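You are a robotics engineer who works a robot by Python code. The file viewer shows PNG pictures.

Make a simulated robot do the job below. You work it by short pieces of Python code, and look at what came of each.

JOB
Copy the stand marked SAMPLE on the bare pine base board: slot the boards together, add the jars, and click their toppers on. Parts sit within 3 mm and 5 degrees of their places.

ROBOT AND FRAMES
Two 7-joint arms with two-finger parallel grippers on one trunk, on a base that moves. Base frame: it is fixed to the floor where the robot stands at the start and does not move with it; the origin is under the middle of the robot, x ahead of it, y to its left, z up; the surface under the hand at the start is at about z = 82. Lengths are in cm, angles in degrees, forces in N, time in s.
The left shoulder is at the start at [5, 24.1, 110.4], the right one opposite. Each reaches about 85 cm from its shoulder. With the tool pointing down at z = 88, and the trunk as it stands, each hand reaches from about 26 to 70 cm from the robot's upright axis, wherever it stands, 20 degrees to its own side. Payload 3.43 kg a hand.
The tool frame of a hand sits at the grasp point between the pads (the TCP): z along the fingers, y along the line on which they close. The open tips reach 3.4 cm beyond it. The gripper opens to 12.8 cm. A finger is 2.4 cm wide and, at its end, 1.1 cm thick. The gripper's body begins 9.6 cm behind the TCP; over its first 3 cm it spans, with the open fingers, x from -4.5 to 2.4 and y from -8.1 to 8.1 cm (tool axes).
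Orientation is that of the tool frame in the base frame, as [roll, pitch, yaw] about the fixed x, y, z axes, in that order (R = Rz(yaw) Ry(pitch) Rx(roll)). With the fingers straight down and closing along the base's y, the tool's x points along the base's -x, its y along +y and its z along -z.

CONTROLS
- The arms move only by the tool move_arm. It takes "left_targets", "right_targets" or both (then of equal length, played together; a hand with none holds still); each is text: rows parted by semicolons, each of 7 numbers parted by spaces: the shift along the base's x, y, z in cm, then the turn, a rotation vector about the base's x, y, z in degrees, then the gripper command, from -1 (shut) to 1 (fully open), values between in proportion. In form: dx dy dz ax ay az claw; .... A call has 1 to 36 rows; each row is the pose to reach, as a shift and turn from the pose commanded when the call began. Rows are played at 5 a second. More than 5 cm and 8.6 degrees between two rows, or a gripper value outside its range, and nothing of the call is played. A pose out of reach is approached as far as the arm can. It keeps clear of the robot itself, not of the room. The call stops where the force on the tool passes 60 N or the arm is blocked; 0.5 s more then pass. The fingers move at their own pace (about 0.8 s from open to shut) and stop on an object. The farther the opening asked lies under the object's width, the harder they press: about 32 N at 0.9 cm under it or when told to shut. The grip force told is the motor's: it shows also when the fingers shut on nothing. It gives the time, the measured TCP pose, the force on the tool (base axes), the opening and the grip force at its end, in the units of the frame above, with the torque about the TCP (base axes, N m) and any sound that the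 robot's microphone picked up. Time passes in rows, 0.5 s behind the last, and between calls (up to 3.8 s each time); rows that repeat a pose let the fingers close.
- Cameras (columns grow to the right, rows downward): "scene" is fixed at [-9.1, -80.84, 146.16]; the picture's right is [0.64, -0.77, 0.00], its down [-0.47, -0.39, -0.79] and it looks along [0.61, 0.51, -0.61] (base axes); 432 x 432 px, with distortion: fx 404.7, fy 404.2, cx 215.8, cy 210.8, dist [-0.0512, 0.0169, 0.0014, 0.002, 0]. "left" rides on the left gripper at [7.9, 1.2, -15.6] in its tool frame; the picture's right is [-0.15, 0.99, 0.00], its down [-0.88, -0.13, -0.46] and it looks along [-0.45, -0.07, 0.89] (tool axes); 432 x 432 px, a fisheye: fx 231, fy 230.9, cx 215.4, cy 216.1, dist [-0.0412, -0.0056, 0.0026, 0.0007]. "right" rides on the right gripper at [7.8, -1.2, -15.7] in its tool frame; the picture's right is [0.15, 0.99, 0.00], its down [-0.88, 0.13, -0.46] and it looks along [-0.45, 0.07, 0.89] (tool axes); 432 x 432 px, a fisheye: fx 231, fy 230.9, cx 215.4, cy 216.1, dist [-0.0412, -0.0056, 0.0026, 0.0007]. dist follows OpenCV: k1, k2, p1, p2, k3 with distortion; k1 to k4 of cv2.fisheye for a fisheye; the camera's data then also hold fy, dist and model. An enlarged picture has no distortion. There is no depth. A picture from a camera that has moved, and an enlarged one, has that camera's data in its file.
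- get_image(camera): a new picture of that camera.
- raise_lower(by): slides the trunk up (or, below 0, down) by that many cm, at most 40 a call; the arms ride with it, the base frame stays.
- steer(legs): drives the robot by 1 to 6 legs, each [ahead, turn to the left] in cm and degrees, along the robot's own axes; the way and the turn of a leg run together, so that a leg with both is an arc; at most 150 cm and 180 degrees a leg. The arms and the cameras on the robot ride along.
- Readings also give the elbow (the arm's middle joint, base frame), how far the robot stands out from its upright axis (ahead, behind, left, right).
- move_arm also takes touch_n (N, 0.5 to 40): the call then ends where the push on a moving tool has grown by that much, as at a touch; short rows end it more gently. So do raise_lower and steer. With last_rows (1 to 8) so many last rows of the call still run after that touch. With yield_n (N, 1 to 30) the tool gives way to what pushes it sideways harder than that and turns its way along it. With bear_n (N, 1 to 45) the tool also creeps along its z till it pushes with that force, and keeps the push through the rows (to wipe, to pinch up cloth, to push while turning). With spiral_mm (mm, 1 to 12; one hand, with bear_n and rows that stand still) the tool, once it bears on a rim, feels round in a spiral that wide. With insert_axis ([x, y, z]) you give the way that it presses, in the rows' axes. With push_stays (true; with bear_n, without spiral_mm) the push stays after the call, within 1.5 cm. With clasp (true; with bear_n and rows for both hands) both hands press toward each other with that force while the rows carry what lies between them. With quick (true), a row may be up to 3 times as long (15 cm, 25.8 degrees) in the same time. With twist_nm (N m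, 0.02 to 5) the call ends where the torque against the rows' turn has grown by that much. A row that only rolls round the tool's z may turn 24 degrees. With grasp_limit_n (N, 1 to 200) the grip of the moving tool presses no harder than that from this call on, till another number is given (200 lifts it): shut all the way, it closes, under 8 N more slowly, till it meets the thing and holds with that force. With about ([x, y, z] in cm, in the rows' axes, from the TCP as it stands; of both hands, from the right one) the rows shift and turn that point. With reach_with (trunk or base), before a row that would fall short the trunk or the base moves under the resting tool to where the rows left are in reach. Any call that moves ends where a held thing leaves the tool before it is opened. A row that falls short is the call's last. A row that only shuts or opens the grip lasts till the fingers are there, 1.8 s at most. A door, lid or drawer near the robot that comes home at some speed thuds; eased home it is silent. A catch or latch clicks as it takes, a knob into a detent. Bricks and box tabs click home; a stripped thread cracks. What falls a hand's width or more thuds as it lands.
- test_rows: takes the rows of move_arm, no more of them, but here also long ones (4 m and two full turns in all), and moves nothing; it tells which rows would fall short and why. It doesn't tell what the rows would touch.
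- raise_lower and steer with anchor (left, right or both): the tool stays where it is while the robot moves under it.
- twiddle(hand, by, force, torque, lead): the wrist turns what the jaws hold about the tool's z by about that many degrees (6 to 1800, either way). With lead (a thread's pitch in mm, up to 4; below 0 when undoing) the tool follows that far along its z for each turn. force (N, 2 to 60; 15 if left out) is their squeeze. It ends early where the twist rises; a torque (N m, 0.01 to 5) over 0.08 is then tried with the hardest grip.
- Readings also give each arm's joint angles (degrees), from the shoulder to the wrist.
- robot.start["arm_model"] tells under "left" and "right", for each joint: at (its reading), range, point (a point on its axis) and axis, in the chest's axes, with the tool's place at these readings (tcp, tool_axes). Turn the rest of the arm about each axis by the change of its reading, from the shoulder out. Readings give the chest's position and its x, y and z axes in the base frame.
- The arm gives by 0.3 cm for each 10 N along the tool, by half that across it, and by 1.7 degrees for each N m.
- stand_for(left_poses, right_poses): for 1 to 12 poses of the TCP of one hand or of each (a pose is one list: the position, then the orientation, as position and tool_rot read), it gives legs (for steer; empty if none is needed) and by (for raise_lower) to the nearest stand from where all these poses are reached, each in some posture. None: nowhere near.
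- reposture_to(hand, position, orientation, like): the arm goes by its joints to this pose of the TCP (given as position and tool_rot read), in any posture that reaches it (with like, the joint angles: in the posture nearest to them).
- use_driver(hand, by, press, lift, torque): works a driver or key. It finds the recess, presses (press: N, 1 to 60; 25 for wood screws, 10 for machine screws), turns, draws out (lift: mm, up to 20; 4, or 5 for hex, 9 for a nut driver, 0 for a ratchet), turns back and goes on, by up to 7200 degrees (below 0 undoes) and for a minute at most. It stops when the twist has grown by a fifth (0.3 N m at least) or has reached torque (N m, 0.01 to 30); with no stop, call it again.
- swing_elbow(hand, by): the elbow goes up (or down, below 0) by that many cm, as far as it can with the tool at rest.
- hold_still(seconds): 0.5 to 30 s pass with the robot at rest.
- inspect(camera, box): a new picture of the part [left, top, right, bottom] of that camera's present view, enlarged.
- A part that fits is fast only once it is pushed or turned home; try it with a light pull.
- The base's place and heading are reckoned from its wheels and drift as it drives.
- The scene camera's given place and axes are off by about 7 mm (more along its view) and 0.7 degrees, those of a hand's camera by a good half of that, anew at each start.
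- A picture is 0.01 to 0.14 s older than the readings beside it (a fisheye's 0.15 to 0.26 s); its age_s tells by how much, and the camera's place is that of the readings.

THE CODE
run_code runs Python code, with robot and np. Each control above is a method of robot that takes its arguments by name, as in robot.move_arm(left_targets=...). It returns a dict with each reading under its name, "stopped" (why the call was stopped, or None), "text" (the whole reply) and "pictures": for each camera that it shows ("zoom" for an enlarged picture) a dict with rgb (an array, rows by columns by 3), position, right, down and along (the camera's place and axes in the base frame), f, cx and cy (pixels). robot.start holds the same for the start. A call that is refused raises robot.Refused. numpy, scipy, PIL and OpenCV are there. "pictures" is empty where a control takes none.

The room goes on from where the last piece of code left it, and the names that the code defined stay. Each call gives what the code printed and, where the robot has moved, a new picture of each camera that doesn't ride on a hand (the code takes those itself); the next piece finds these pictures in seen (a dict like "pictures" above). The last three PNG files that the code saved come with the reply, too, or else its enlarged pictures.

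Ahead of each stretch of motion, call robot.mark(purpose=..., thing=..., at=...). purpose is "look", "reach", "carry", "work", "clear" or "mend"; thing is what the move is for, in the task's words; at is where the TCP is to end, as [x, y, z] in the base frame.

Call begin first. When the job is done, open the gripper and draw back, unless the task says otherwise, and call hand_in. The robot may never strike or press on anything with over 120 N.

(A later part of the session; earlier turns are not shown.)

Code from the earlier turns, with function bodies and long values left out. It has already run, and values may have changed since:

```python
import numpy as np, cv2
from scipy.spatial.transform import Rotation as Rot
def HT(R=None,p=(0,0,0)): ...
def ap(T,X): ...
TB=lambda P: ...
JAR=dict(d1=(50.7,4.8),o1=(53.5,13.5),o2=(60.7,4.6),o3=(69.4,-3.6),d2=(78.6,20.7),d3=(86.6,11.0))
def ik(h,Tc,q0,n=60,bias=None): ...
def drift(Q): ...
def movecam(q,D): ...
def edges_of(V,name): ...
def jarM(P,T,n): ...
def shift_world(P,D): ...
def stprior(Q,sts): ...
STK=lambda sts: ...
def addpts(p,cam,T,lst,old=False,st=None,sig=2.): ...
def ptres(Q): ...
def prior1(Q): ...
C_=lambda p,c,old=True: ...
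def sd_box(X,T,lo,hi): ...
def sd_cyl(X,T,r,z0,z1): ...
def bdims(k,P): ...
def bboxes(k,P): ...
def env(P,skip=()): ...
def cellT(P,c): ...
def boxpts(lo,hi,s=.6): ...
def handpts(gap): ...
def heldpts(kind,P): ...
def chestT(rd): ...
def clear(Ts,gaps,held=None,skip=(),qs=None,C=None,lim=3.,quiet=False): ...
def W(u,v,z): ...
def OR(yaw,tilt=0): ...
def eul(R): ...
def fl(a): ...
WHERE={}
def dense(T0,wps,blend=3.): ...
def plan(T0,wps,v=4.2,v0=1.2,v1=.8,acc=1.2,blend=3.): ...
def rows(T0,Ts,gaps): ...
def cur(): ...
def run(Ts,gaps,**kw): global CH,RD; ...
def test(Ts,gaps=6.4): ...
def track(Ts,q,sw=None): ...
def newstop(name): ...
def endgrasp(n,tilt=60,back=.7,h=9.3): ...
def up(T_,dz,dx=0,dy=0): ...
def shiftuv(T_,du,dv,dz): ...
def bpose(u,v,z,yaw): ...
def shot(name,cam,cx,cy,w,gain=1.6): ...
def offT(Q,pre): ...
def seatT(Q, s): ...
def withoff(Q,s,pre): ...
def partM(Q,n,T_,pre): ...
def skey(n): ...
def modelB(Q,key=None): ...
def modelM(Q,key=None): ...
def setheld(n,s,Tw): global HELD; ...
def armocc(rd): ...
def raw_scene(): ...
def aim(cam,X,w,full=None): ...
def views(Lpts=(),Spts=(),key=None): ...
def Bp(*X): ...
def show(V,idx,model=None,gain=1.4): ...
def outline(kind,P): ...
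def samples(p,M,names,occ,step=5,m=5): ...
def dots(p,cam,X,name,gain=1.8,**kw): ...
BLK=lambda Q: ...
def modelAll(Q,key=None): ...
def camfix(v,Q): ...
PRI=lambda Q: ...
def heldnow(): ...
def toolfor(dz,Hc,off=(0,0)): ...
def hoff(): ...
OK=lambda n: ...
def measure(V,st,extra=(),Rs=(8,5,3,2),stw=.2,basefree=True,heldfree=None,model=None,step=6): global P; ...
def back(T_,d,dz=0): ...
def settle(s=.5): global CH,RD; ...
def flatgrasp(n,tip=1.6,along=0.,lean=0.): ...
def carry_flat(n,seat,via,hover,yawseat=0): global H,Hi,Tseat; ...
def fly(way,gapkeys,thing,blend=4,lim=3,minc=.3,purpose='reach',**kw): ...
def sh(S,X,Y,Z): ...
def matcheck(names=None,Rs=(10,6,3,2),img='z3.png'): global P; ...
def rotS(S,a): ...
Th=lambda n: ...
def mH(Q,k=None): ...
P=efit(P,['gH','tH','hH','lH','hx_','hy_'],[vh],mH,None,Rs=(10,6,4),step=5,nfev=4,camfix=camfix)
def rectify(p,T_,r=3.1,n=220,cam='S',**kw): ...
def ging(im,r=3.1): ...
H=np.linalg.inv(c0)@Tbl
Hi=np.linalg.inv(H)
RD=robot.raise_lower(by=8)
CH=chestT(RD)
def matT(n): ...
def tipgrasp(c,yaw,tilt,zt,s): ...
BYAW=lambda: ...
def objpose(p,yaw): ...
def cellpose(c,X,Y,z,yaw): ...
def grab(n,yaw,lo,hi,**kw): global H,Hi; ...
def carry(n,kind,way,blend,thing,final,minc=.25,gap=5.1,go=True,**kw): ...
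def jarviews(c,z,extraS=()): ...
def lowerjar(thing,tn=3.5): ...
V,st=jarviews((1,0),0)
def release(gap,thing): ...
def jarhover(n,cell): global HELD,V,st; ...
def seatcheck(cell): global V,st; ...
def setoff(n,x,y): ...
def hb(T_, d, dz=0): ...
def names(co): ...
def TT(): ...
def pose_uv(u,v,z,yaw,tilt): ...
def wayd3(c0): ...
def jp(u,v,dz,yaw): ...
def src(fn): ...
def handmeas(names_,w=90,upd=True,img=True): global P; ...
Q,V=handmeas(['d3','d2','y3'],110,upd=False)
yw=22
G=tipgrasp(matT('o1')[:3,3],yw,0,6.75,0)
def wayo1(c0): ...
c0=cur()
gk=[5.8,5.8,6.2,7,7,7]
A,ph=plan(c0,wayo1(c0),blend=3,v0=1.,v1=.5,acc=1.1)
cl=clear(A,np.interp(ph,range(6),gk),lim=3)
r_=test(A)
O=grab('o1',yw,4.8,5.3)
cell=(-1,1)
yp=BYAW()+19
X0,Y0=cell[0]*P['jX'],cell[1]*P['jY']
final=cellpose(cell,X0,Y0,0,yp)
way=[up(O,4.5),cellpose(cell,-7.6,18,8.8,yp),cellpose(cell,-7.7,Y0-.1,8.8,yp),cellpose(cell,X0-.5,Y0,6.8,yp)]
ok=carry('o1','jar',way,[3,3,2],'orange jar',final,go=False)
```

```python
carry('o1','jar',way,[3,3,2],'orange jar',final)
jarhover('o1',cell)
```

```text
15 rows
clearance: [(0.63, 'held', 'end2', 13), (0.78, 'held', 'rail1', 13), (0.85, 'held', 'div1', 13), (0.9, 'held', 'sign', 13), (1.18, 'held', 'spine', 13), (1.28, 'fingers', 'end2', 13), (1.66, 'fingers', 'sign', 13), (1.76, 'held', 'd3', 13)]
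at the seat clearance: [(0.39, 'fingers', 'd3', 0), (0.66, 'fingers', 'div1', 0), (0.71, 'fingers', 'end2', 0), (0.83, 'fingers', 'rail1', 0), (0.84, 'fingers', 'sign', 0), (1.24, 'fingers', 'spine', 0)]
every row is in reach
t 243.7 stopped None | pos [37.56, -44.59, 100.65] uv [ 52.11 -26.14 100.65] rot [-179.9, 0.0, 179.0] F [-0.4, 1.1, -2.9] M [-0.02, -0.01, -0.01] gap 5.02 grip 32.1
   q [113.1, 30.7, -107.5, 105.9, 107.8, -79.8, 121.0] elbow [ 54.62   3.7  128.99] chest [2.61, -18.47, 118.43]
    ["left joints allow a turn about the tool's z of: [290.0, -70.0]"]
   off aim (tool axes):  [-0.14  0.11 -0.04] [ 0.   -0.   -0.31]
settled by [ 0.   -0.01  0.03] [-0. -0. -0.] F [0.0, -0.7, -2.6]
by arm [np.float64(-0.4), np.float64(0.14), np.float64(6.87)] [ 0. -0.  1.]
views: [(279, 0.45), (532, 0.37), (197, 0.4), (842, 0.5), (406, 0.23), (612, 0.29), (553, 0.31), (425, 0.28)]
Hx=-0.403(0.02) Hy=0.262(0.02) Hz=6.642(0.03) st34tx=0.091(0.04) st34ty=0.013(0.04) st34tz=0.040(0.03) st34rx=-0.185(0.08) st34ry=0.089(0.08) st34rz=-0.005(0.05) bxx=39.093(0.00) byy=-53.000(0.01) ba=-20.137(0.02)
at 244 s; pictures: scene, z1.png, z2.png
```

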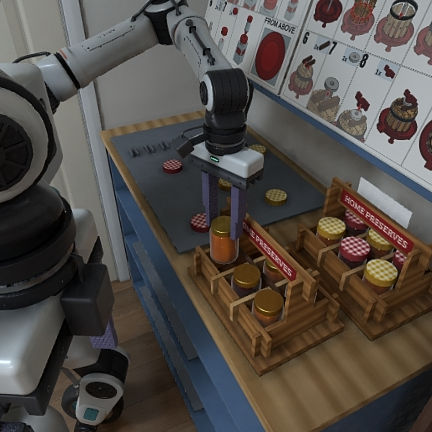

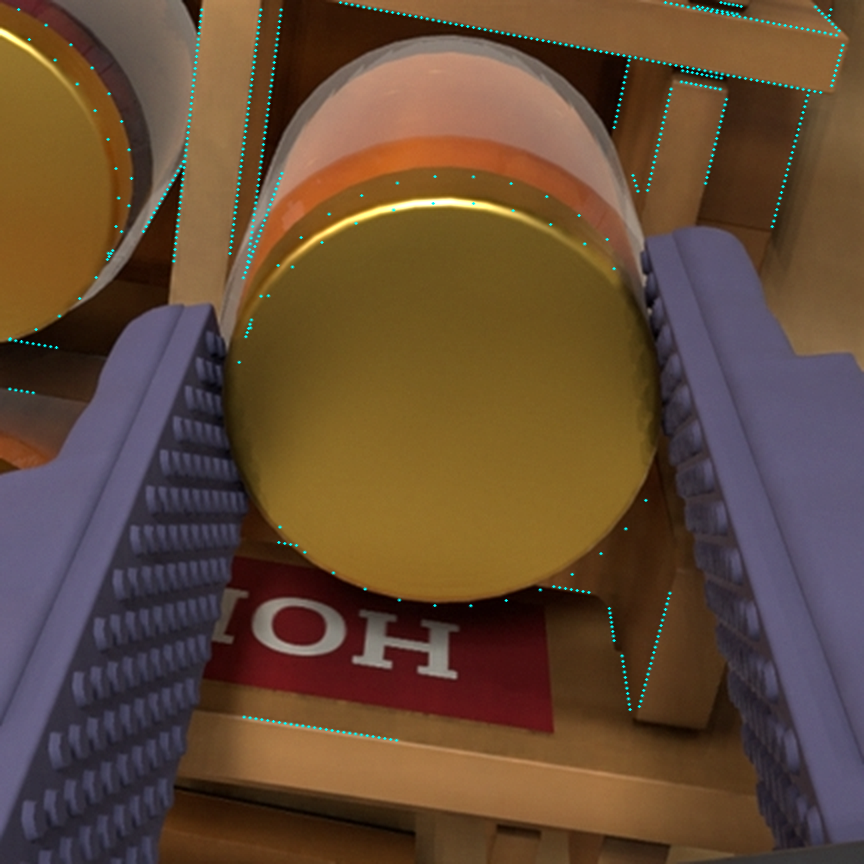

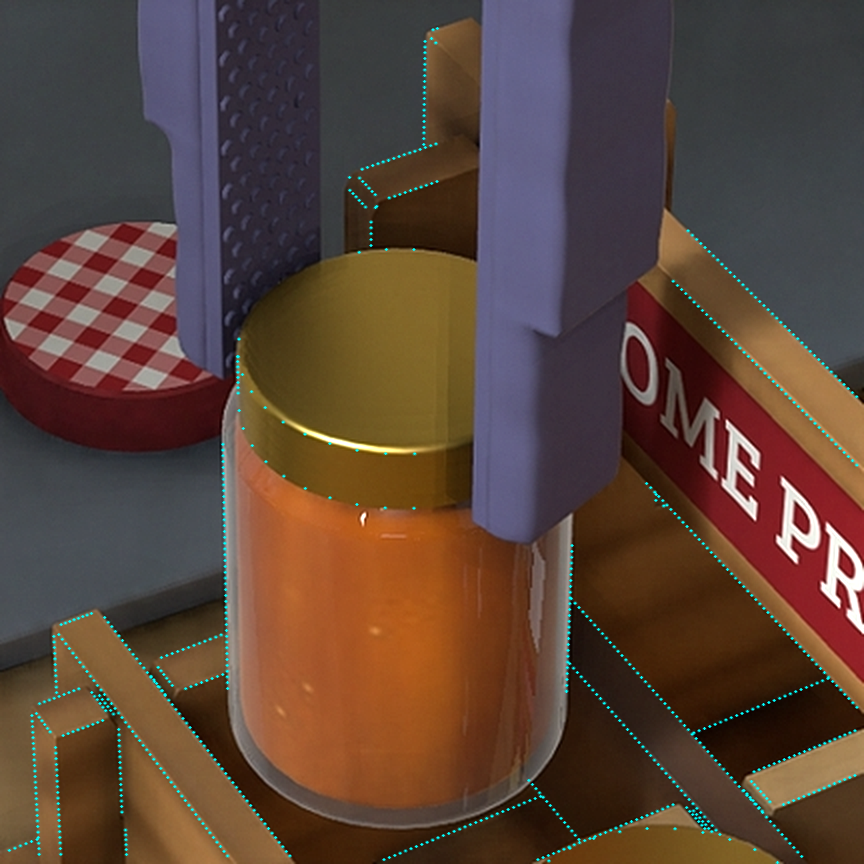

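```python
P['Hx'],P['Hy'],P['Hz']=-.45,.08,6.85
measure(V,st,Rs=(14,8,5,3,2),heldfree=['Hx','Hy','Hz']); show(V,[0,len(V)-4])
```

```text
views: [(285, 0.41), (532, 0.36), (198, 0.39), (839, 0.48), (407, 0.22), (613, 0.27), (553, 0.31), (425, 0.28)]
Hx=-0.496(0.01) Hy=0.094(0.02) Hz=6.800(0.03) st34tx=0.088(0.04) st34ty=-0.000(0.04) st34tz=0.033(0.03) st34rx=-0.216(0.08) st34ry=0.096(0.08) st34rz=-0.002(0.05) bxx=39.093(0.00) byy=-52.999(0.01) ba=-20.137(0.02)
at 244 s; pictures: z1.png, z2.png
```

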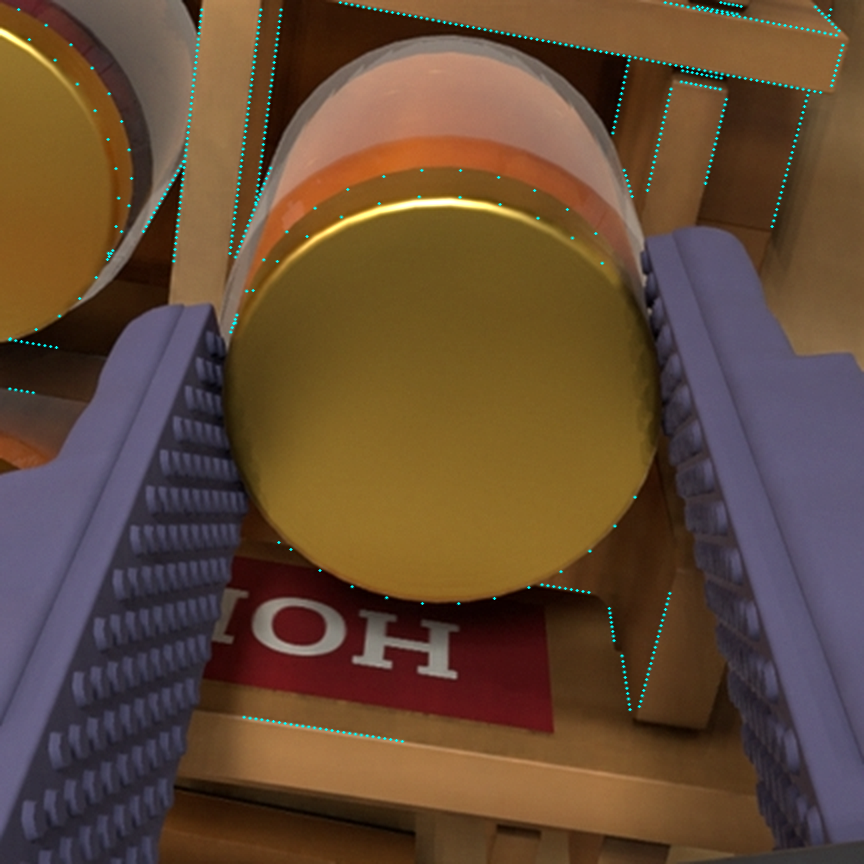

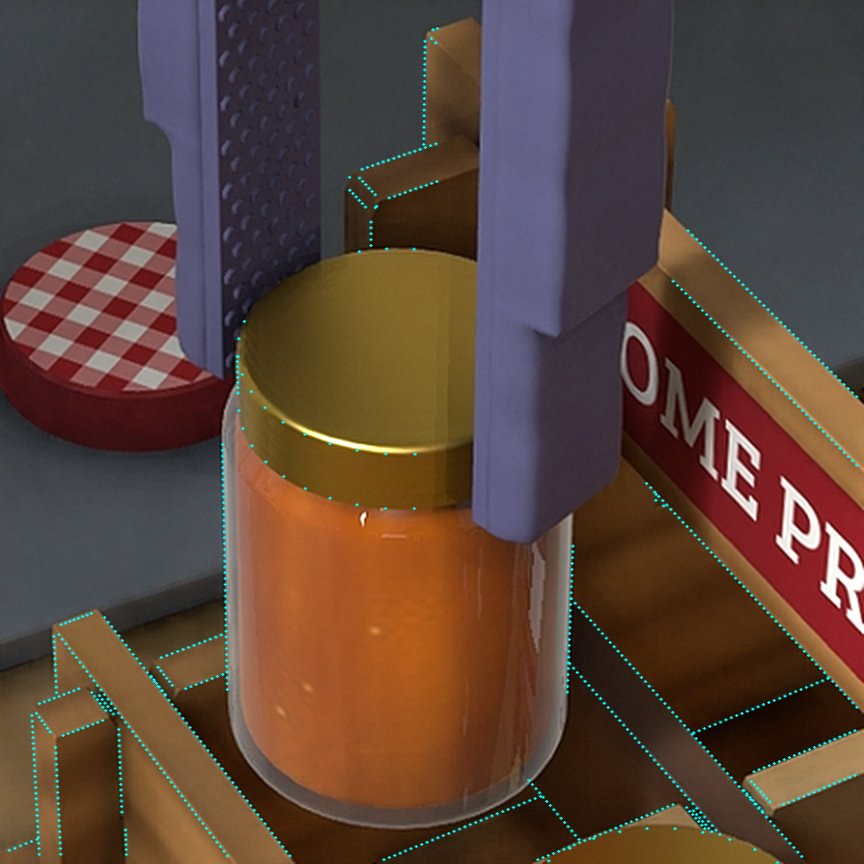

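```python
lowerjar('orange jar')
def seatcheck(cell):
    global V,st
    P['Hx'],P['Hy'],P['Hz']=.0,.0,.03
    V,st=jarviews(cell,0); measure(V,st,Rs=(14,8,5,3,2),heldfree=['Hx','Hy','Hz']); show(V,[0,len(V)-4])
seatcheck(cell)
```

```text
clearance: [(0.43, 'fingers', 'div1', 8), (0.47, 'fingers', 'end2', 8), (0.6, 'fingers', 'd3', 8), (0.81, 'fingers', 'rail1', 8), (0.83, 'fingers', 'sign', 2), (1.13, 'fingers', 'spine', 8)]
t 248.0 stopped stopped in row 9 (left hand): the force on the tool changed by as much as was asked; the commanded pose now lies on the row's line, as far along as the tool got | pos [37.95, -45.03, 93.76] uv [ 52.64 -26.39  93.76] rot [-179.9, 0.0, 178.9] F [0.2, 0.0, -1.9] M [0.07, 0.0, 0.01] gap 5.02 grip 31.0
   q [106.1, 29.7, -111.9, 105.9, 100.2, -73.2, 122.3] elbow [ 55.46   2.21 125.76] chest [2.71, -18.42, 118.73]
    ["left joints allow a turn about the tool's z of: [290.0, -50.0]", "stopped in row 9 (left hand): the force on the tool changed by as much as was asked; the commanded pose now lies on the row's line, as far along as the tool got"]
   off aim (tool axes):  [ 0.04 -0.17 -0.18] [-0.   0.   0.1]
jar by arm [-3.54  7.18 -0.05] [ 0. -0.  1.] went -6.920000000000002 of -6.8004694255636515
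views: [(371, 0.34), (573, 0.38), (177, 0.49), (715, 0.41), (565, 0.36), (742, 0.34), (476, 0.32), (424, 0.29)]
Hx=-0.071(0.02) Hy=-0.014(0.01) Hz=0.077(0.03) st35tx=0.100(0.04) st35ty=0.066(0.03) st35tz=0.043(0.02) st35rx=-0.172(0.08) st35ry=0.045(0.09) st35rz=-0.006(0.05) bxx=39.093(0.00) byy=-52.996(0.01) ba=-20.140(0.02)
at 248 s; pictures: scene, z1.png, z2.png
```

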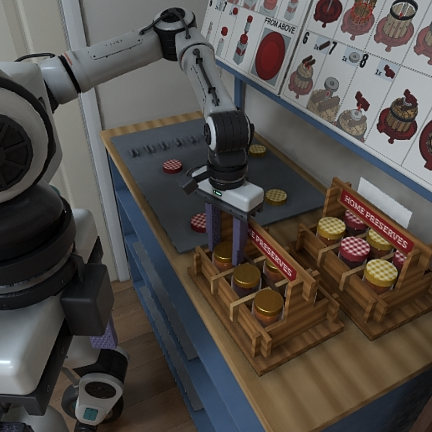

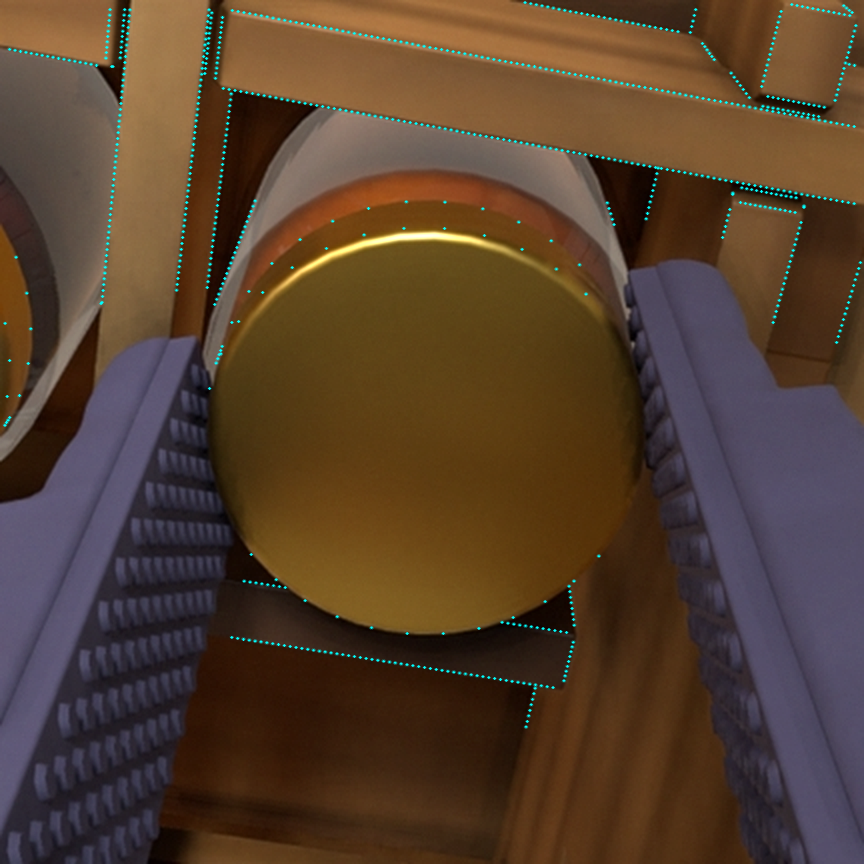

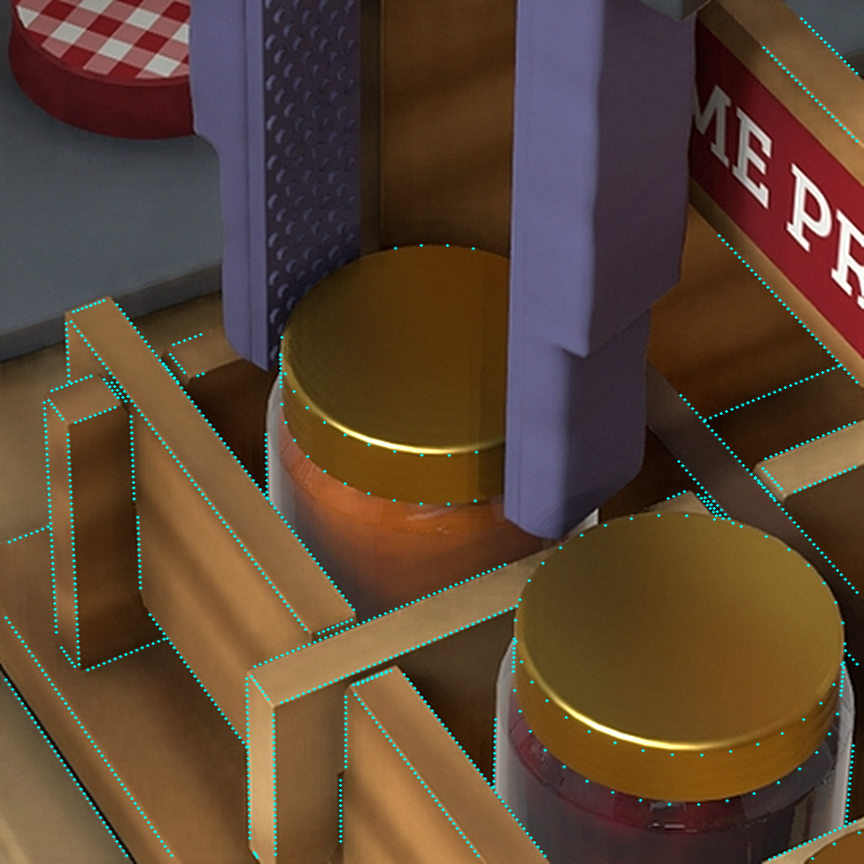

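```python
WHERE['o1']=cell; HELD=None; setoff('o1',P['Hx'],P['Hy'])
P['d2x'],P['d2y']=(Q['d2x']+P['d2x'])/2,(Q['d2y']+P['d2y'])/2
for tilt in (14,18,22):
  zt=6.7+1.2*np.sin(np.radians(tilt))-.1; s=.1
  for yw in (-15,-40):
    G=tipgrasp(matT('d2')[:3,3],yw,tilt,zt,s)
    print('--',tilt,yw,round(zt,2)); clear([G,up(G,1.5),hb(G,2,3)],7,lim=3.)
    O=objpose(matT('d2')[:3,3],yw); Hh=np.linalg.inv(G)@O
  for ph_ in (19,):
    F=cellpose((1,1),P['jX'],P['jY'],0,BYAW()-180-ph_)@np.linalg.inv(Hh)
    clear([F,sh(F,.5,0,7),sh(F,3.5,0,8),sh(F,3.5,8,8)],5.8,lim=3,skip=['d2'],held=('jar',Hh))
```

```text
-- 14 -15 6.89
clearance: [(-0.05, 'body', 'ledge', 1), (0.57, 'body', 'sheets', 1), (0.79, 'fingers', 'd2', 0)]
-- 14 -40 6.89
clearance: [(-1.24, 'body', 'ledge', 1), (-0.12, 'body', 'sheets', 1), (0.79, 'fingers', 'd2', 0), (1.46, 'fingers', 'ledge', 2), (2.98, 'wrist', 'sheets', 0)]
clearance: [(0.0, 'held', 'base', 0), (0.4, 'held', 'div1', 0), (0.4, 'held', 'end2', 0), (0.4, 'held', 'rail2', 0), (0.4, 'held', 'spine', 0), (0.41, 'fingers', 'o3', 0), (0.46, 'fingers', 'end2', 0), (0.53, 'fingers', 'div1', 0), (0.9, 'held', 'sign', 1), (1.04, 'fingers', 'rail2', 0)]
-- 18 -15 6.97
clearance: [(0.81, 'body', 'ledge', 1), (0.81, 'fingers', 'd2', 0), (1.67, 'body', 'sheets', 1)]
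-- 18 -40 6.97
clearance: [(-0.84, 'body', 'ledge', 1), (0.25, 'body', 'sheets', 1), (0.81, 'fingers', 'd2', 0), (2.02, 'fingers', 'ledge', 2)]
clearance: [(0.0, 'held', 'base', 0), (0.4, 'held', 'div1', 0), (0.4, 'held', 'end2', 0), (0.4, 'held', 'rail2', 0), (0.4, 'held', 'spine', 0), (0.42, 'fingers', 'o3', 0), (0.48, 'fingers', 'end2', 0), (0.52, 'fingers', 'div1', 0), (0.9, 'held', 'sign', 1), (1.06, 'fingers', 'rail2', 0)]
-- 22 -15 7.05
clearance: [(0.82, 'fingers', 'd2', 0), (1.8, 'body', 'ledge', 1), (2.75, 'body', 'sheets', 1)]
-- 22 -40 7.05
clearance: [(-0.08, 'body', 'ledge', 1), (0.73, 'body', 'sheets', 1), (0.82, 'fingers', 'd2', 0), (2.66, 'fingers', 'ledge', 2)]
clearance: [(0.0, 'held', 'base', 0), (0.4, 'held', 'div1', 0), (0.4, 'held', 'end2', 0), (0.4, 'held', 'rail2', 0), (0.4, 'held', 'spine', 0), (0.43, 'fingers', 'o3', 0), (0.5, 'camera', 'sheets', 2), (0.51, 'fingers', 'end2', 0), (0.52, 'fingers', 'div1', 0), (0.9, 'held', 'sign', 1)]
at 248 s; pictures: none, as the robot has not moved
```

```python
tilt=21; zt=7.05; s=.1; yw=-10
G=tipgrasp(matT('d2')[:3,3],yw,tilt,zt,s); pre=hb(G,3,3.2)
c0=cur(); gk=[5.7,5.7,6.5,7.4,7.4,7]
def wayd2(c0): return [sh(c0,-2.6,0,4.2),pose_uv(50.3,-17,98.5,18,3),pose_uv(66,8,98.5,0,16),pre,G]
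A,ph=plan(c0,wayd2(c0),blend=[3,3,3,1.5],v0=1.,v1=.5,acc=1.1); print(len(A)); cl=clear(A,np.interp(ph,range(6),gk),lim=3); r_=test(A)
O=objpose(matT('d2')[:3,3],yw); Hh=np.linalg.inv(G)@O; Hhi=np.linalg.inv(Hh)
cell=(1,1); yp=BYAW()-180-19; X0,Y0=P['jX'],P['jY']
def wayc(): return [jp(77.6,18,1.6,yw),jp(70,12,6,-35),jp(64,0,13,-110),cellpose(cell,4.9,15,16.8,-180),cellpose(cell,4.9,Y0-.4,16.8,yp),cellpose(cell,X0+.9,Y0-.25,9.5,yp),cellpose(cell,X0+.5,Y0,6.8,yp)]
B,ph=plan(G,[w@Hhi for w in wayc()],blend=[1,3,4,3,1.5,1],v0=.7,v1=.4,acc=.9); print(len(B)); print(clear(B[1:],5.1,held=('jar',Hh),skip=['d2'],lim=4,quiet=True))
test([A[i] for i in range(2,len(A),5)]+[G]+list(B)[:28]);
```

```text
18
clearance: [(0.21, 'fingers', 'o1', 0), (0.5, 'fingers', 'd3', 0), (0.6, 'fingers', 'end2', 3), (0.82, 'fingers', 'd2', 17), (1.5, 'fingers', 'sign', 0), (1.87, 'fingers', 'div1', 0), (1.88, 'fingers', 'rail1', 0), (2.23, 'body', 'ledge', 17), (2.54, 'fingers', 'spine', 0)]
every row is in reach
32
[(0.63, 'held', 'end2', 30), (0.78, 'held', 'rail2', 30), (0.85, 'held', 'div1', 30), (0.9, 'held', 'sign', 30), (0.97, 'fingers', 'end2', 30), (1.18, 'held', 'spine', 30), (1.35, 'fingers', 'sign', 30), (1.37, 'held', 'r2', 0), (1.76, 'held', 'o3', 30), (1.98, 'held', 'mat', 0), (2.22, 'held', 'o1', 30), (2.96, 'body', 'ledge', 0), (2.99, 'held', 'table', 0), (3.36, 'camera', 'sheets', 30), (3.83, 'held', 'y3', 0), (3.91, 'body', 'sheets', 0)]
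left hand would fall short: row 28, 29, 30, 31, 32, 33 (row 28: joint 3, 7 at its end (1 is at the shoulder); short by 0.5 cm and 75.0 degrees; another posture of the arm reaches the last pose; with reach_with the robot looks for a place from which the rows are in reach)
at 248 s; pictures: scene
```

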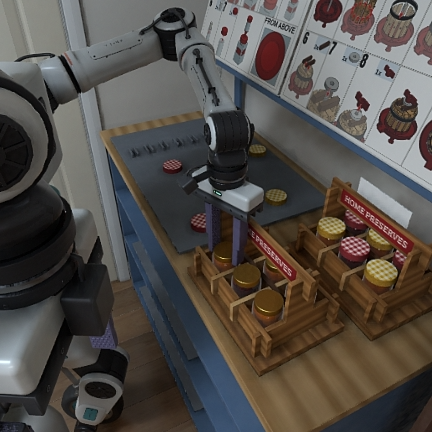

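```python
def simq(Ts,q0):
    q=np.array(q0,float); out=[]; Ci=np.linalg.inv(CH)
    for T_ in Ts:
        q,e,pts=ik('left',Ci@T_,q,n=20); out.append(np.r_[q,e])
    return np.array(out)
print([k for k in RD if 'joint' in k])
tilt=19; zt=7.0; s=.1; yw=-5
G=tipgrasp(matT('d2')[:3,3],yw,tilt,zt,s); pre=hb(G,3,3.2)
gk=[5.7,5.7,6.2,7.4,7.4,7]
def wayd2(c0): return [sh(c0,-.5,0,2.2),sh(c0,-4.2,.6,4.6),pose_uv(50.5,-14,98.5,18,3),pose_uv(66,8,98.5,0,16),pre,G]
gk=[5.7,5.7,5.7,6.5,7.4,7.4,7]
A,ph=plan(c0,wayd2(c0),blend=[1.5,2.5,3,3,1.5],v0=1.,v1=.5,acc=1.1); print(len(A)); cl=clear(A,np.interp(ph,range(7),gk),lim=3); r_=test(A)
O=objpose(matT('d2')[:3,3],yw); Hh=np.linalg.inv(G)@O; Hhi=np.linalg.inv(Hh)
def wayc(): return [jp(77.9,18,1.8,yw),jp(71,12,5.5,-25),cellpose(cell,7.9,17,9.3,-115),cellpose(cell,7.9,8.5,9.3,-145),cellpose(cell,6.4,6.4,9.3,-172),cellpose(cell,X0+1.,Y0-.5,9.1,yp),cellpose(cell,X0+.5,Y0,6.8,yp)]
B,ph=plan(G,[w@Hhi for w in wayc()],blend=[1,3,4,3,2,1],v0=.7,v1=.4,acc=.9); print(len(B)); print(clear(B[1:],5.1,held=('jar',Hh),skip=['d2'],lim=4,quiet=True))
test([A[i] for i in range(2,len(A),4)]+[G]+list(B)[:29]);
qs=simq(list(A)+list(B),RD['left_joints'] if 'left_joints' in RD else RD[[k for k in RD if 'joint' in k and 'left' in k][0]]); print(qs[::3].round(0))
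```

```text
['left_joint angles', 'right_joint angles', "left joints allow a turn about the tool's z of"]
18
clearance: [(0.35, 'fingers', 'o1', 0), (0.49, 'fingers', 'd3', 0), (0.82, 'fingers', 'd2', 17), (0.99, 'fingers', 'end2', 0), (1.1, 'fingers', 'sign', 0), (1.92, 'body', 'ledge', 17), (2.09, 'fingers', 'div1', 0), (2.11, 'fingers', 'rail1', 0), (2.47, 'fingers', 'spine', 0), (2.8, 'body', 'sheets', 17)]
every row is in reach
31
[(0.63, 'held', 'end2', 29), (0.78, 'held', 'rail2', 29), (0.85, 'held', 'div1', 29), (0.9, 'held', 'sign', 29), (0.95, 'fingers', 'end2', 29), (1.18, 'held', 'spine', 29), (1.33, 'fingers', 'sign', 29), (1.54, 'camera', 'sheets', 22), (1.63, 'held', 'r2', 0), (1.76, 'held', 'o3', 29), (2.17, 'held', 'mat', 0), (2.22, 'held', 'o1', 29), (2.41, 'body', 'ledge', 0), (3.19, 'held', 'table', 0), (3.29, 'body', 'sheets', 0), (3.36, 'held', 'sample', 19), (3.62, 'held', 'y3', 0)]
left hand would fall short: row 29, 30, 31, 32, 33, 34 (row 29: joint 3, 7 at its end (1 is at the shoulder); short by 0.3 cm and 73.0 degrees; another posture of the arm reaches the last pose; with reach_with the robot looks for a place from which the rows are in reach)
[[ 105.   30. -108.  106.  100.  -76.  123.    0.]
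 [ 108.   40. -104.  121.  100.  -82.  127.    0.]
 [ 109.   64. -104.  131.   93.  -88.  108.    0.]
 [ 105.   85. -100.  127.   83.  -90.   76.    0.]
 [  98.   96.  -94.  114.   79.  -82.   45.    0.]
 [  91.   94.  -93.   92.   83.  -71.   23.    0.]
 [  86.   91.  -90.   88.   83.  -68.   22.    0.]
 [  86.   97.  -84.  101.   86.  -73.   15.    0.]
 [  85.   95.  -80.  108.   92.  -76.    1.    0.]
 [  85.   88.  -77.  108.   97.  -79.  -14.    0.]
 [  86.   78.  -76.  105.  101.  -83.  -28.    0.]
 [  89.   65.  -78.   99.  105.  -88.  -43.    0.]
 [  93.   51.  -82.   87.  108.  -91.  -61.    0.]
 [  96.   36.  -88.   71.  112.  -95.  -84.    0.]
 [  99.   27.  -94.   62.  115. -100. -106.    0.]
 [ 101.   23.  -99.   61.  117. -102. -124.    0.]
 [ 100.   24. -101.   65.  117. -100. -127.    0.]]
at 248 s; pictures: scene
```

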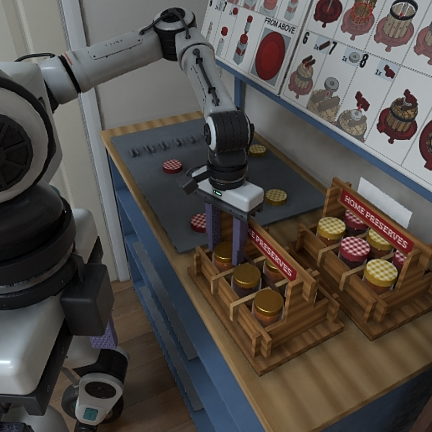

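```python
def rows(T0,Ts,gaps):
    out=[]; prev=np.zeros(3)
    for T_,g in zip(Ts,np.broadcast_to(gaps,len(Ts))):
        r=np.degrees(Rot.from_matrix(T_[:3,:3]@T0[:3,:3].T).as_rotvec()); n=np.linalg.norm(r)
        if n>60:
            r2=r*(1-360/n)
            if np.linalg.norm(r2-prev)<np.linalg.norm(r-prev): r=r2
        prev=r; out.append('%.3f %.3f %.3f %.3f %.3f %.3f %.3f'%(*(T_[:3,3]-T0[:3,3]),*r,np.clip(g/6.4-1,-1,1)))
    return '; '.join(out)
test([A[i] for i in range(2,len(A),4)]+[G]+list(B)[:29]);
def wayhi(): return [jp(77.9,18,1.8,yw),jp(70,12,6,-30),jp(64,0,13,-110),cellpose(cell,4.9,15,16.6,-180),cellpose(cell,4.9,Y0-.4,16.6,yp),cellpose(cell,X0+.9,Y0-.25,9.5,yp),cellpose(cell,X0+.5,Y0,6.8,yp)]
B2,ph=plan(G,[w@Hhi for w in wayhi()],blend=[1,3,4,3,1.5,1],v0=.7,v1=.4,acc=.9); print(len(B2)); print(clear(B2[1:],5.1,held=('jar',Hh),skip=['d2'],lim=4,quiet=True))
test([A[i] for i in range(2,len(A),4)]+[G]+list(B2)[:30]);
print(simq(list(A)+list(B2),RD['left_joint angles'])[18::3].round(0))
```

```text
every row is in reach
32
[(0.63, 'held', 'end2', 30), (0.78, 'held', 'rail2', 30), (0.85, 'held', 'div1', 30), (0.9, 'held', 'sign', 30), (0.95, 'fingers', 'end2', 30), (1.18, 'held', 'spine', 30), (1.33, 'fingers', 'sign', 30), (1.64, 'held', 'r2', 1), (1.76, 'held', 'o3', 30), (2.18, 'held', 'mat', 0), (2.22, 'held', 'o1', 30), (2.41, 'body', 'ledge', 0), (3.19, 'held', 'table', 0), (3.29, 'body', 'sheets', 0), (3.62, 'held', 'y3', 0)]
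every row is in reach
[[  86.   91.  -90.   88.   83.  -68.   22.    0.]
 [  86.   97.  -84.  100.   87.  -73.   13.    0.]
 [  86.   99.  -79.  107.   94.  -77.   -6.    0.]
 [  86.   96.  -75.  105.  101.  -83.  -26.    0.]
 [  86.   90.  -72.  102.  106.  -90.  -44.    0.]
 [  90.   82.  -72.   99.  110.  -98.  -60.    0.]
 [  98.   70.  -80.   94.  113. -103.  -74.    0.]
 [ 107.   57.  -92.   87.  118. -104.  -90.    0.]
 [ 112.   42. -100.   77.  123. -105. -109.    0.]
 [ 110.   20. -103.   56.  123. -108. -130.    0.]
 [ 102.   23. -103.   64.  118. -100. -127.    0.]]
at 248 s; pictures: scene
```

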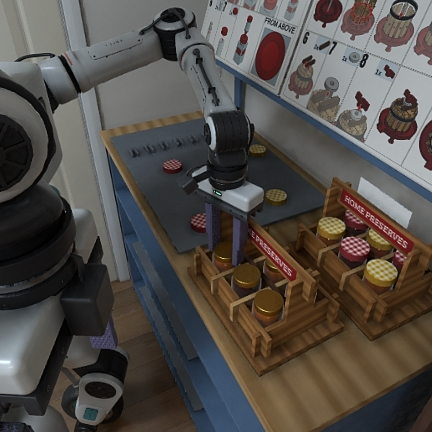

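```python
release(5.7,'orange jar')
fly(wayd2(cur()),gk,'dark jar',blend=[1.5,2.5,3,3,1.5],lim=2.2,minc=.25); settle()
print('off',(np.linalg.inv(G)@cur())[:3,3])
Q,V=handmeas(['d2','y3'],120,upd=False)
```

```text
t 248.8 stopped None | pos [37.94, -45.04, 93.77] uv [ 52.64 -26.41  93.77] rot [-179.9, 0.0, 178.9] F [-0.8, 0.2, -0.2] M [-0.01, 0.0, 0.04] gap 5.71 grip 0.0
   q [106.1, 29.7, -111.8, 105.8, 100.2, -73.2, 122.3] elbow [ 55.46   2.21 125.76] chest [2.7, -18.42, 118.74]
    ["left joints allow a turn about the tool's z of: [290.0, -50.0]"]
   off aim (tool axes):  [ 0.01 -0.01 -0.01] [-0. -0.  0.]
18 rows
clearance: [(0.33, 'fingers', 'o1', 0), (0.47, 'fingers', 'd3', 0), (0.82, 'fingers', 'd2', 17), (0.99, 'fingers', 'end2', 0), (1.09, 'fingers', 'sign', 0), (1.92, 'body', 'ledge', 17), (2.07, 'fingers', 'div1', 0), (2.1, 'fingers', 'rail1', 0)]
every row is in reach
t 252.8 stopped None | pos [78.48, -13.68, 93.08] uv [77.51 18.41 93.08] rot [179.9, 19.0, 151.6] F [-0.1, -0.6, 0.2] M [0.04, 0.0, -0.02] gap 7.03 grip 0.1
   q [112.3, 90.1, -117.8, 86.1, 83.7, -66.6, 20.7] elbow [ 41.48  29.51 118.4 ] chest [2.67, -18.35, 118.43]
    ["left joints allow a turn about the tool's z of: [190.0, -150.0]"]
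   off aim (tool axes):  [0.08 0.24 0.06] [-0.05 -0.    0.14]
settled by [-0.01 -0.01  0.04] [ 0.07 -0.2  -0.09] F [0.2, 0.2, 0.6]
off [0.07 0.22 0.03]
views: [(115, 0.23), (30, 0.2)]
d2x=79.234(0.02) d2y=-14.357(0.01) y3x=86.621(0.05) y3y=-17.370(0.03)
d2 uv [78.47 18.08] moved [-0.07  0.  ]
y3 uv [86.44 18.23] moved [-0.05 -0.07]
at 253 s; pictures: scene, z1.png, z2.png
```

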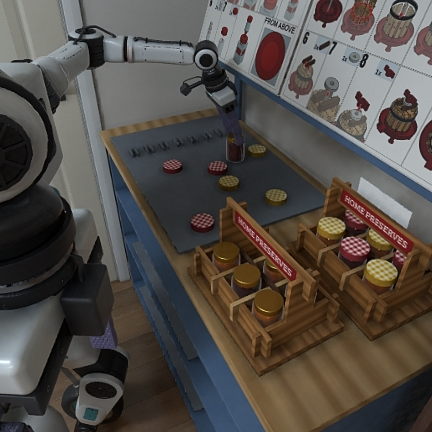

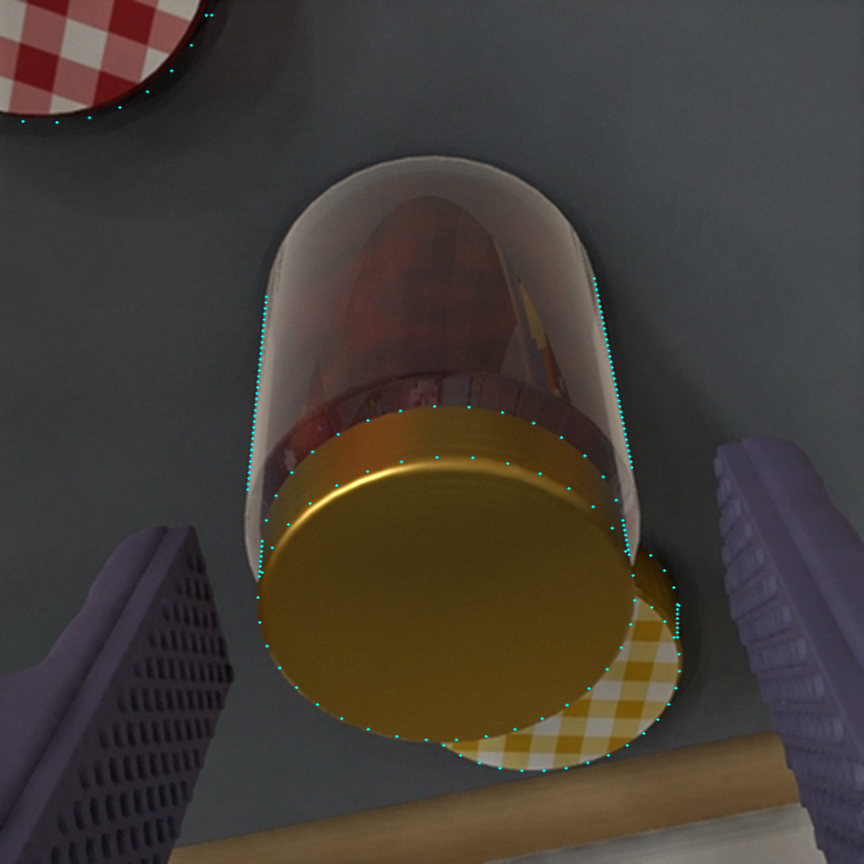

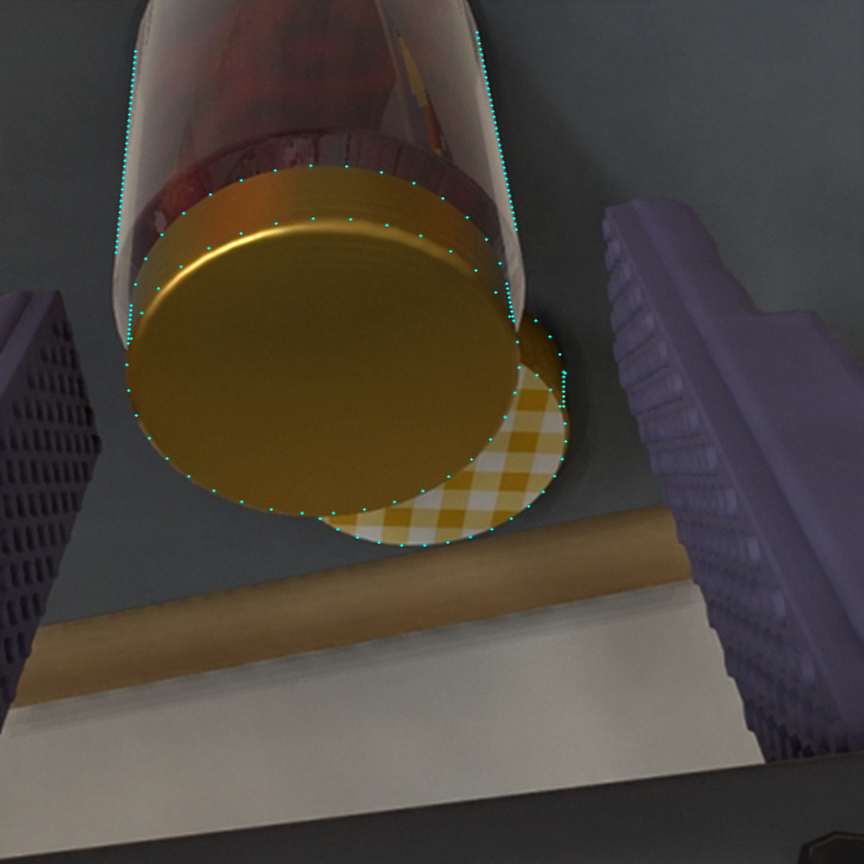

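```python
P['d2x'],P['d2y']=Q['d2x'],Q['d2y']; P['y3x'],P['y3y']=Q['y3x'],Q['y3y']
def grab(n,yaw,lo,hi,to=None,g0=None,**kw):
    global H,Hi
    if to is None: run([cur()],0,**kw)
    else: run([to,to],[g0,0],**kw)
    assert lo<RD['left_finger_gap']<hi
    c0=cur(); O_=objpose(matT(n)[:3,3],yaw); H=np.linalg.inv(c0)@O_
    ax=np.linalg.inv(c0)@O_@[0,0,P['hJ']-.5 if n in JAR else .7,1]; H[1,3]-=ax[1]; Hi=np.linalg.inv(H); print('part in hand',H[:3,3],'centred by',-ax[1]); return c0@H
robot.mark(purpose='reach',thing='dark jar',at=fl(G[:3,3]))
O=grab('d2',yw,4.8,5.3,to=cur()@HT(None,(0,-.2,0)),g0=6.2)
final=cellpose(cell,X0,Y0,0,yp)
way=wayhi(); way[0]=jp(77.5,18,2.3,yw); bl=[1,3,4,3,1.5,1]
print(carry('d2','jar',way,bl,'dark jar',final,go=False))
```

```text
t 254.5 stopped None | pos [78.34, -13.95, 93.26] uv [77.49 18.1  93.26] rot [-179.8, 19.2, 151.7] F [0.1, 0.0, 0.3] M [-0.02, 0.0, -0.01] gap 5.0 grip 31.8
   q [112.2, 90.1, -117.6, 86.6, 83.6, -66.5, 21.2] elbow [ 42.02  29.27 118.19] chest [2.67, -18.35, 118.43]
    ["left joints allow a turn about the tool's z of: [190.0, -150.0]"]
   off aim (tool axes):  [-0.05 -0.09 -0.13] [ 0.2  0.  -0. ]
part in hand [ 2.46  0.02 10.06] centred by -0.07649474602314157
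32 rows
clearance: [(0.63, 'held', 'end2', 30), (0.78, 'held', 'rail2', 30), (0.85, 'held', 'div1', 30), (0.9, 'held', 'sign', 30), (0.92, 'fingers', 'end2', 30), (1.18, 'held', 'spine', 30), (1.29, 'fingers', 'sign', 30), (1.76, 'held', 'o3', 30), (1.84, 'held', 'r2', 0), (2.22, 'held', 'o1', 30)]
at the seat clearance: [(0.46, 'fingers', 'end2', 0), (0.49, 'fingers', 'o3', 0), (0.61, 'fingers', 'div1', 0), (1.16, 'fingers', 'rail2', 0)]
every row is in reach
True
at 255 s; pictures: scene
```

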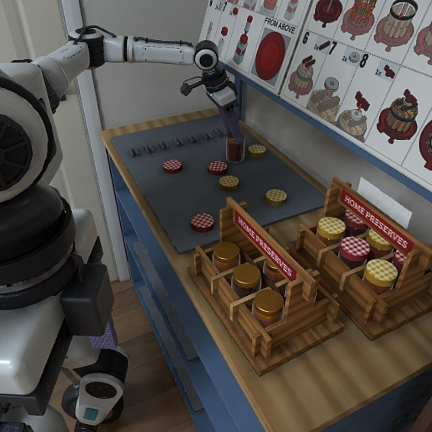

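```python
B,ph=plan(cur(),[w@Hi for w in way],blend=bl,v0=.7,v1=.4,acc=.9)
qs=simq(B,RD['left_joint angles']); cl=clear(B,5.1,qs=list(qs[:,:7]),C=CH,skip=['d2'],lim=6,quiet=True); cl=[c for c in cl if c[1] in('forearm','upper','wrist','camera')]; print(cl)
assert not cl or cl[0][0]>2
carry('d2','jar',way,bl,'dark jar',final)
def jarhover(n,cell):
    global HELD,V,st
    HELD=(n,cell); O_=np.linalg.inv(TB(P))@cur()@H
    P['Hx'],P['Hy'],P['Hz']=O_[0,3]-cell[0]*P['jX'],O_[1,3]-cell[1]*P['jY'],O_[2,3]; P['Ha']=P['Hb']=P['Hc']=0.
    print('by arm',[round(P[k],2) for k in('Hx','Hy','Hz')],O_[:3,2])
    V,st=jarviews(cell,O_[2,3]); measure(V,st,Rs=(16,10,5,3,2),heldfree=['Hx','Hy','Hz']); show(V,[0,len(V)-4])
jarhover('d2',cell)
```

```text
[(4.07, 'camera', 'sheets', 31), (5.19, 'camera', 'ledge', 31)]
32 rows
clearance: [(0.63, 'held', 'end2', 30), (0.78, 'held', 'rail2', 30), (0.85, 'held', 'div1', 30), (0.9, 'held', 'sign', 30), (0.92, 'fingers', 'end2', 30), (1.18, 'held', 'spine', 30), (1.29, 'fingers', 'sign', 30), (1.76, 'held', 'o3', 30), (1.84, 'held', 'r2', 0), (2.22, 'held', 'o1', 30)]
at the seat clearance: [(0.46, 'fingers', 'end2', 0), (0.49, 'fingers', 'o3', 0), (0.61, 'fingers', 'div1', 0), (1.16, 'fingers', 'rail2', 0)]
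every row is in reach
t 261.4 stopped None | pos [46.38, -48.04, 100.78] uv [ 61.58 -25.83 100.78] rot [179.7, 18.7, -39.1] F [0.3, -0.3, -2.5] M [-0.04, -0.03, 0.01] gap 5.0 grip 32.0
   q [103.3, 23.6, -105.5, 65.1, 120.2, -97.5, -127.9] elbow [ 55.88  -1.12 124.71] chest [2.68, -18.36, 118.42]
    ["left joints allow a turn about the tool's z of: [40.0, -310.0]"]
   off aim (tool axes):  [-0.   -0.19  0.02] [-0.53  0.5  -0.09]
settled by [ 0.    0.02 -0.02] [ 0. -0.  0.] F [0.6, 0.7, -3.1]
by arm [np.float64(0.61), np.float64(0.09), np.float64(6.76)] [-0.01  0.01  1.  ]
views: [(348, 0.39), (768, 0.38), (269, 0.4), (1061, 0.44), (750, 0.33), (406, 0.27), (595, 0.33), (602, 0.31), (424, 0.26)]
Hx=0.526(0.01) Hy=0.088(0.01) Hz=6.855(0.02) st36tx=-0.154(0.03) st36ty=0.052(0.02) st36tz=0.045(0.01) st36rx=-0.048(0.05) st36ry=-0.122(0.05) st36rz=-0.097(0.04) bxx=39.093(0.00) byy=-53.000(0.01) ba=-20.139(0.02)
at 262 s; pictures: scene, z1.png, z2.png
```

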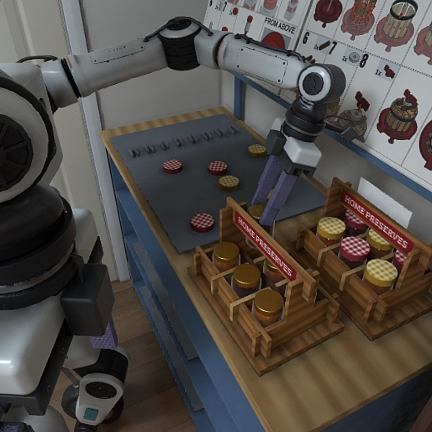

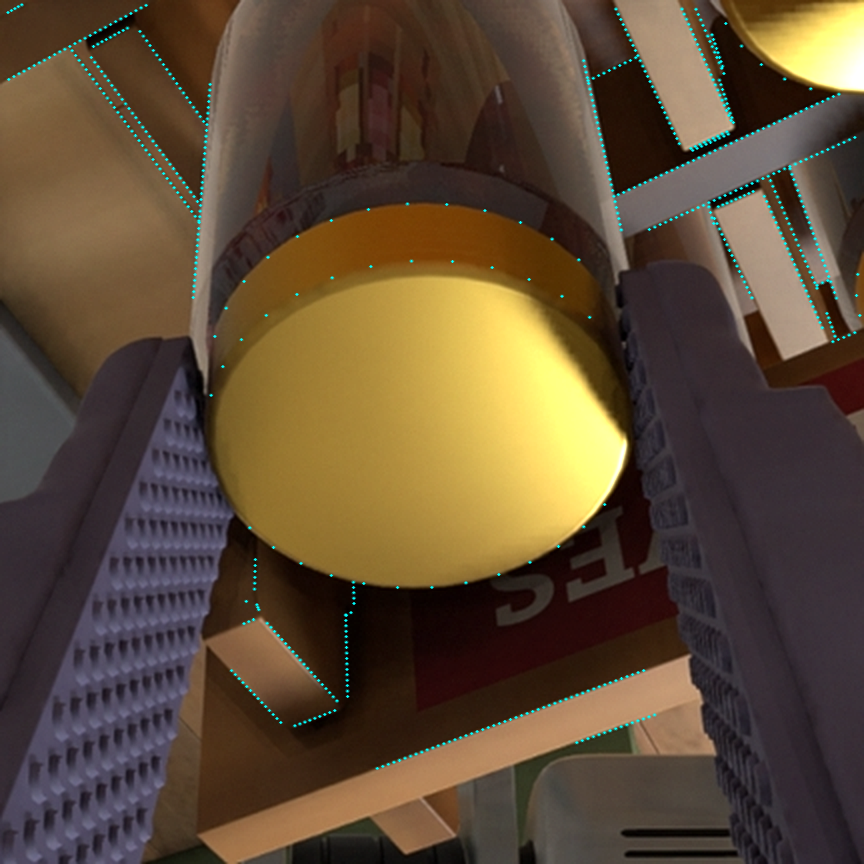

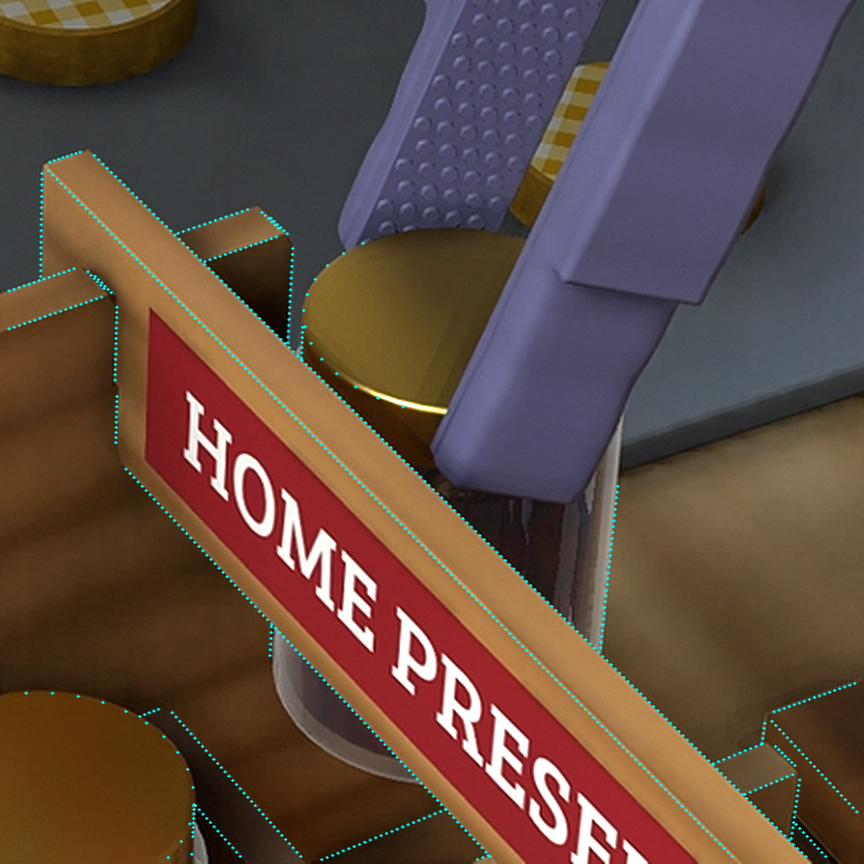

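```python
def level(T_,Hh,zc):
    O_=T_@Hh; a=O_[:3,2]; r=np.cross(a,[0,0,1]); c=ap(O_,[0,0,zc])
    return HT(None,c)@HT(Rot.from_rotvec(r).as_matrix())@HT(None,-c)@T_
def lowerjar(thing,tn=3.5):
    c0=level(cur(),H,6.5); dx,dy,z=-P['Hx'],-P['Hy'],P['Hz']
    Ts=[sh(c0,dx,dy,-min(.35,z-6.35))]+[sh(c0,dx,dy,-(z-h)) for h in (5.4,3.8,2.2,1.0,.4,.1,-.1,-.3)]
    clear(Ts,5.1,skip=[HELD[0]],lim=3.5)
    robot.mark(purpose='carry',thing=thing,at=fl(sh(c0,dx,dy,-z)[:3,3]))
    run(Ts,0,touch_n=tn)
    O_=np.linalg.inv(TB(P))@cur()@H; print('jar by arm',O_[:3,3],O_[:3,2],'went',(cur()-c0)[2,3],'of',-z)
lowerjar('dark jar')
seatcheck(cell)
```

```text
clearance: [(0.22, 'fingers', 'div1', 8), (0.3, 'fingers', 'end2', 8), (0.79, 'fingers', 'o3', 8), (0.85, 'fingers', 'sign', 0), (1.06, 'fingers', 'rail2', 8), (1.33, 'fingers', 'spine', 8), (2.91, 'fingers', 'o1', 8), (3.11, 'camera', 'ledge', 3), (3.21, 'camera', 'sheets', 3)]
t 265.7 stopped stopped in row 9 (left hand): the force on the tool changed by as much as was asked; the commanded pose now lies on the row's line, as far along as the tool got | pos [45.79, -48.09, 94.01] uv [ 61.05 -26.11  94.01] rot [-179.5, 19.8, -38.8] F [-0.1, -0.1, -3.0] M [-0.05, -0.05, -0.02] gap 5.0 grip 31.2
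   q [95.7, 22.9, -106.2, 65.3, 116.1, -91.9, -128.1] elbow [ 56.2   -1.56 121.3 ] chest [2.71, -18.35, 119.05]
    ["left joints allow a turn about the tool's z of: [40.0, -310.0]", "stopped in row 9 (left hand): the force on the tool changed by as much as was asked; the commanded pose now lies on the row's line, as far along as the tool got"]
   off aim (tool axes):  [-0.12  0.14 -0.4 ] [ 0.25 -0.6  -0.13]
jar by arm [3.59 7.32 0.03] [ 0.01 -0.01  1.  ] went -6.741644692334873 of -6.855370587848469
views: [(345, 0.42), (611, 0.39), (220, 0.35), (790, 0.6), (547, 0.35), (579, 0.35), (729, 0.38), (602, 0.33), (425, 0.26)]
Hx=0.005(0.01) Hy=0.013(0.01) Hz=0.070(0.02) st37tx=-0.137(0.02) st37ty=0.112(0.02) st37tz=0.077(0.01) st37rx=-0.013(0.07) st37ry=0.032(0.06) st37rz=-0.090(0.04) bxx=39.091(0.00) byy=-53.000(0.00) ba=-20.141(0.02)
at 266 s; pictures: scene, z1.png, z2.png
```

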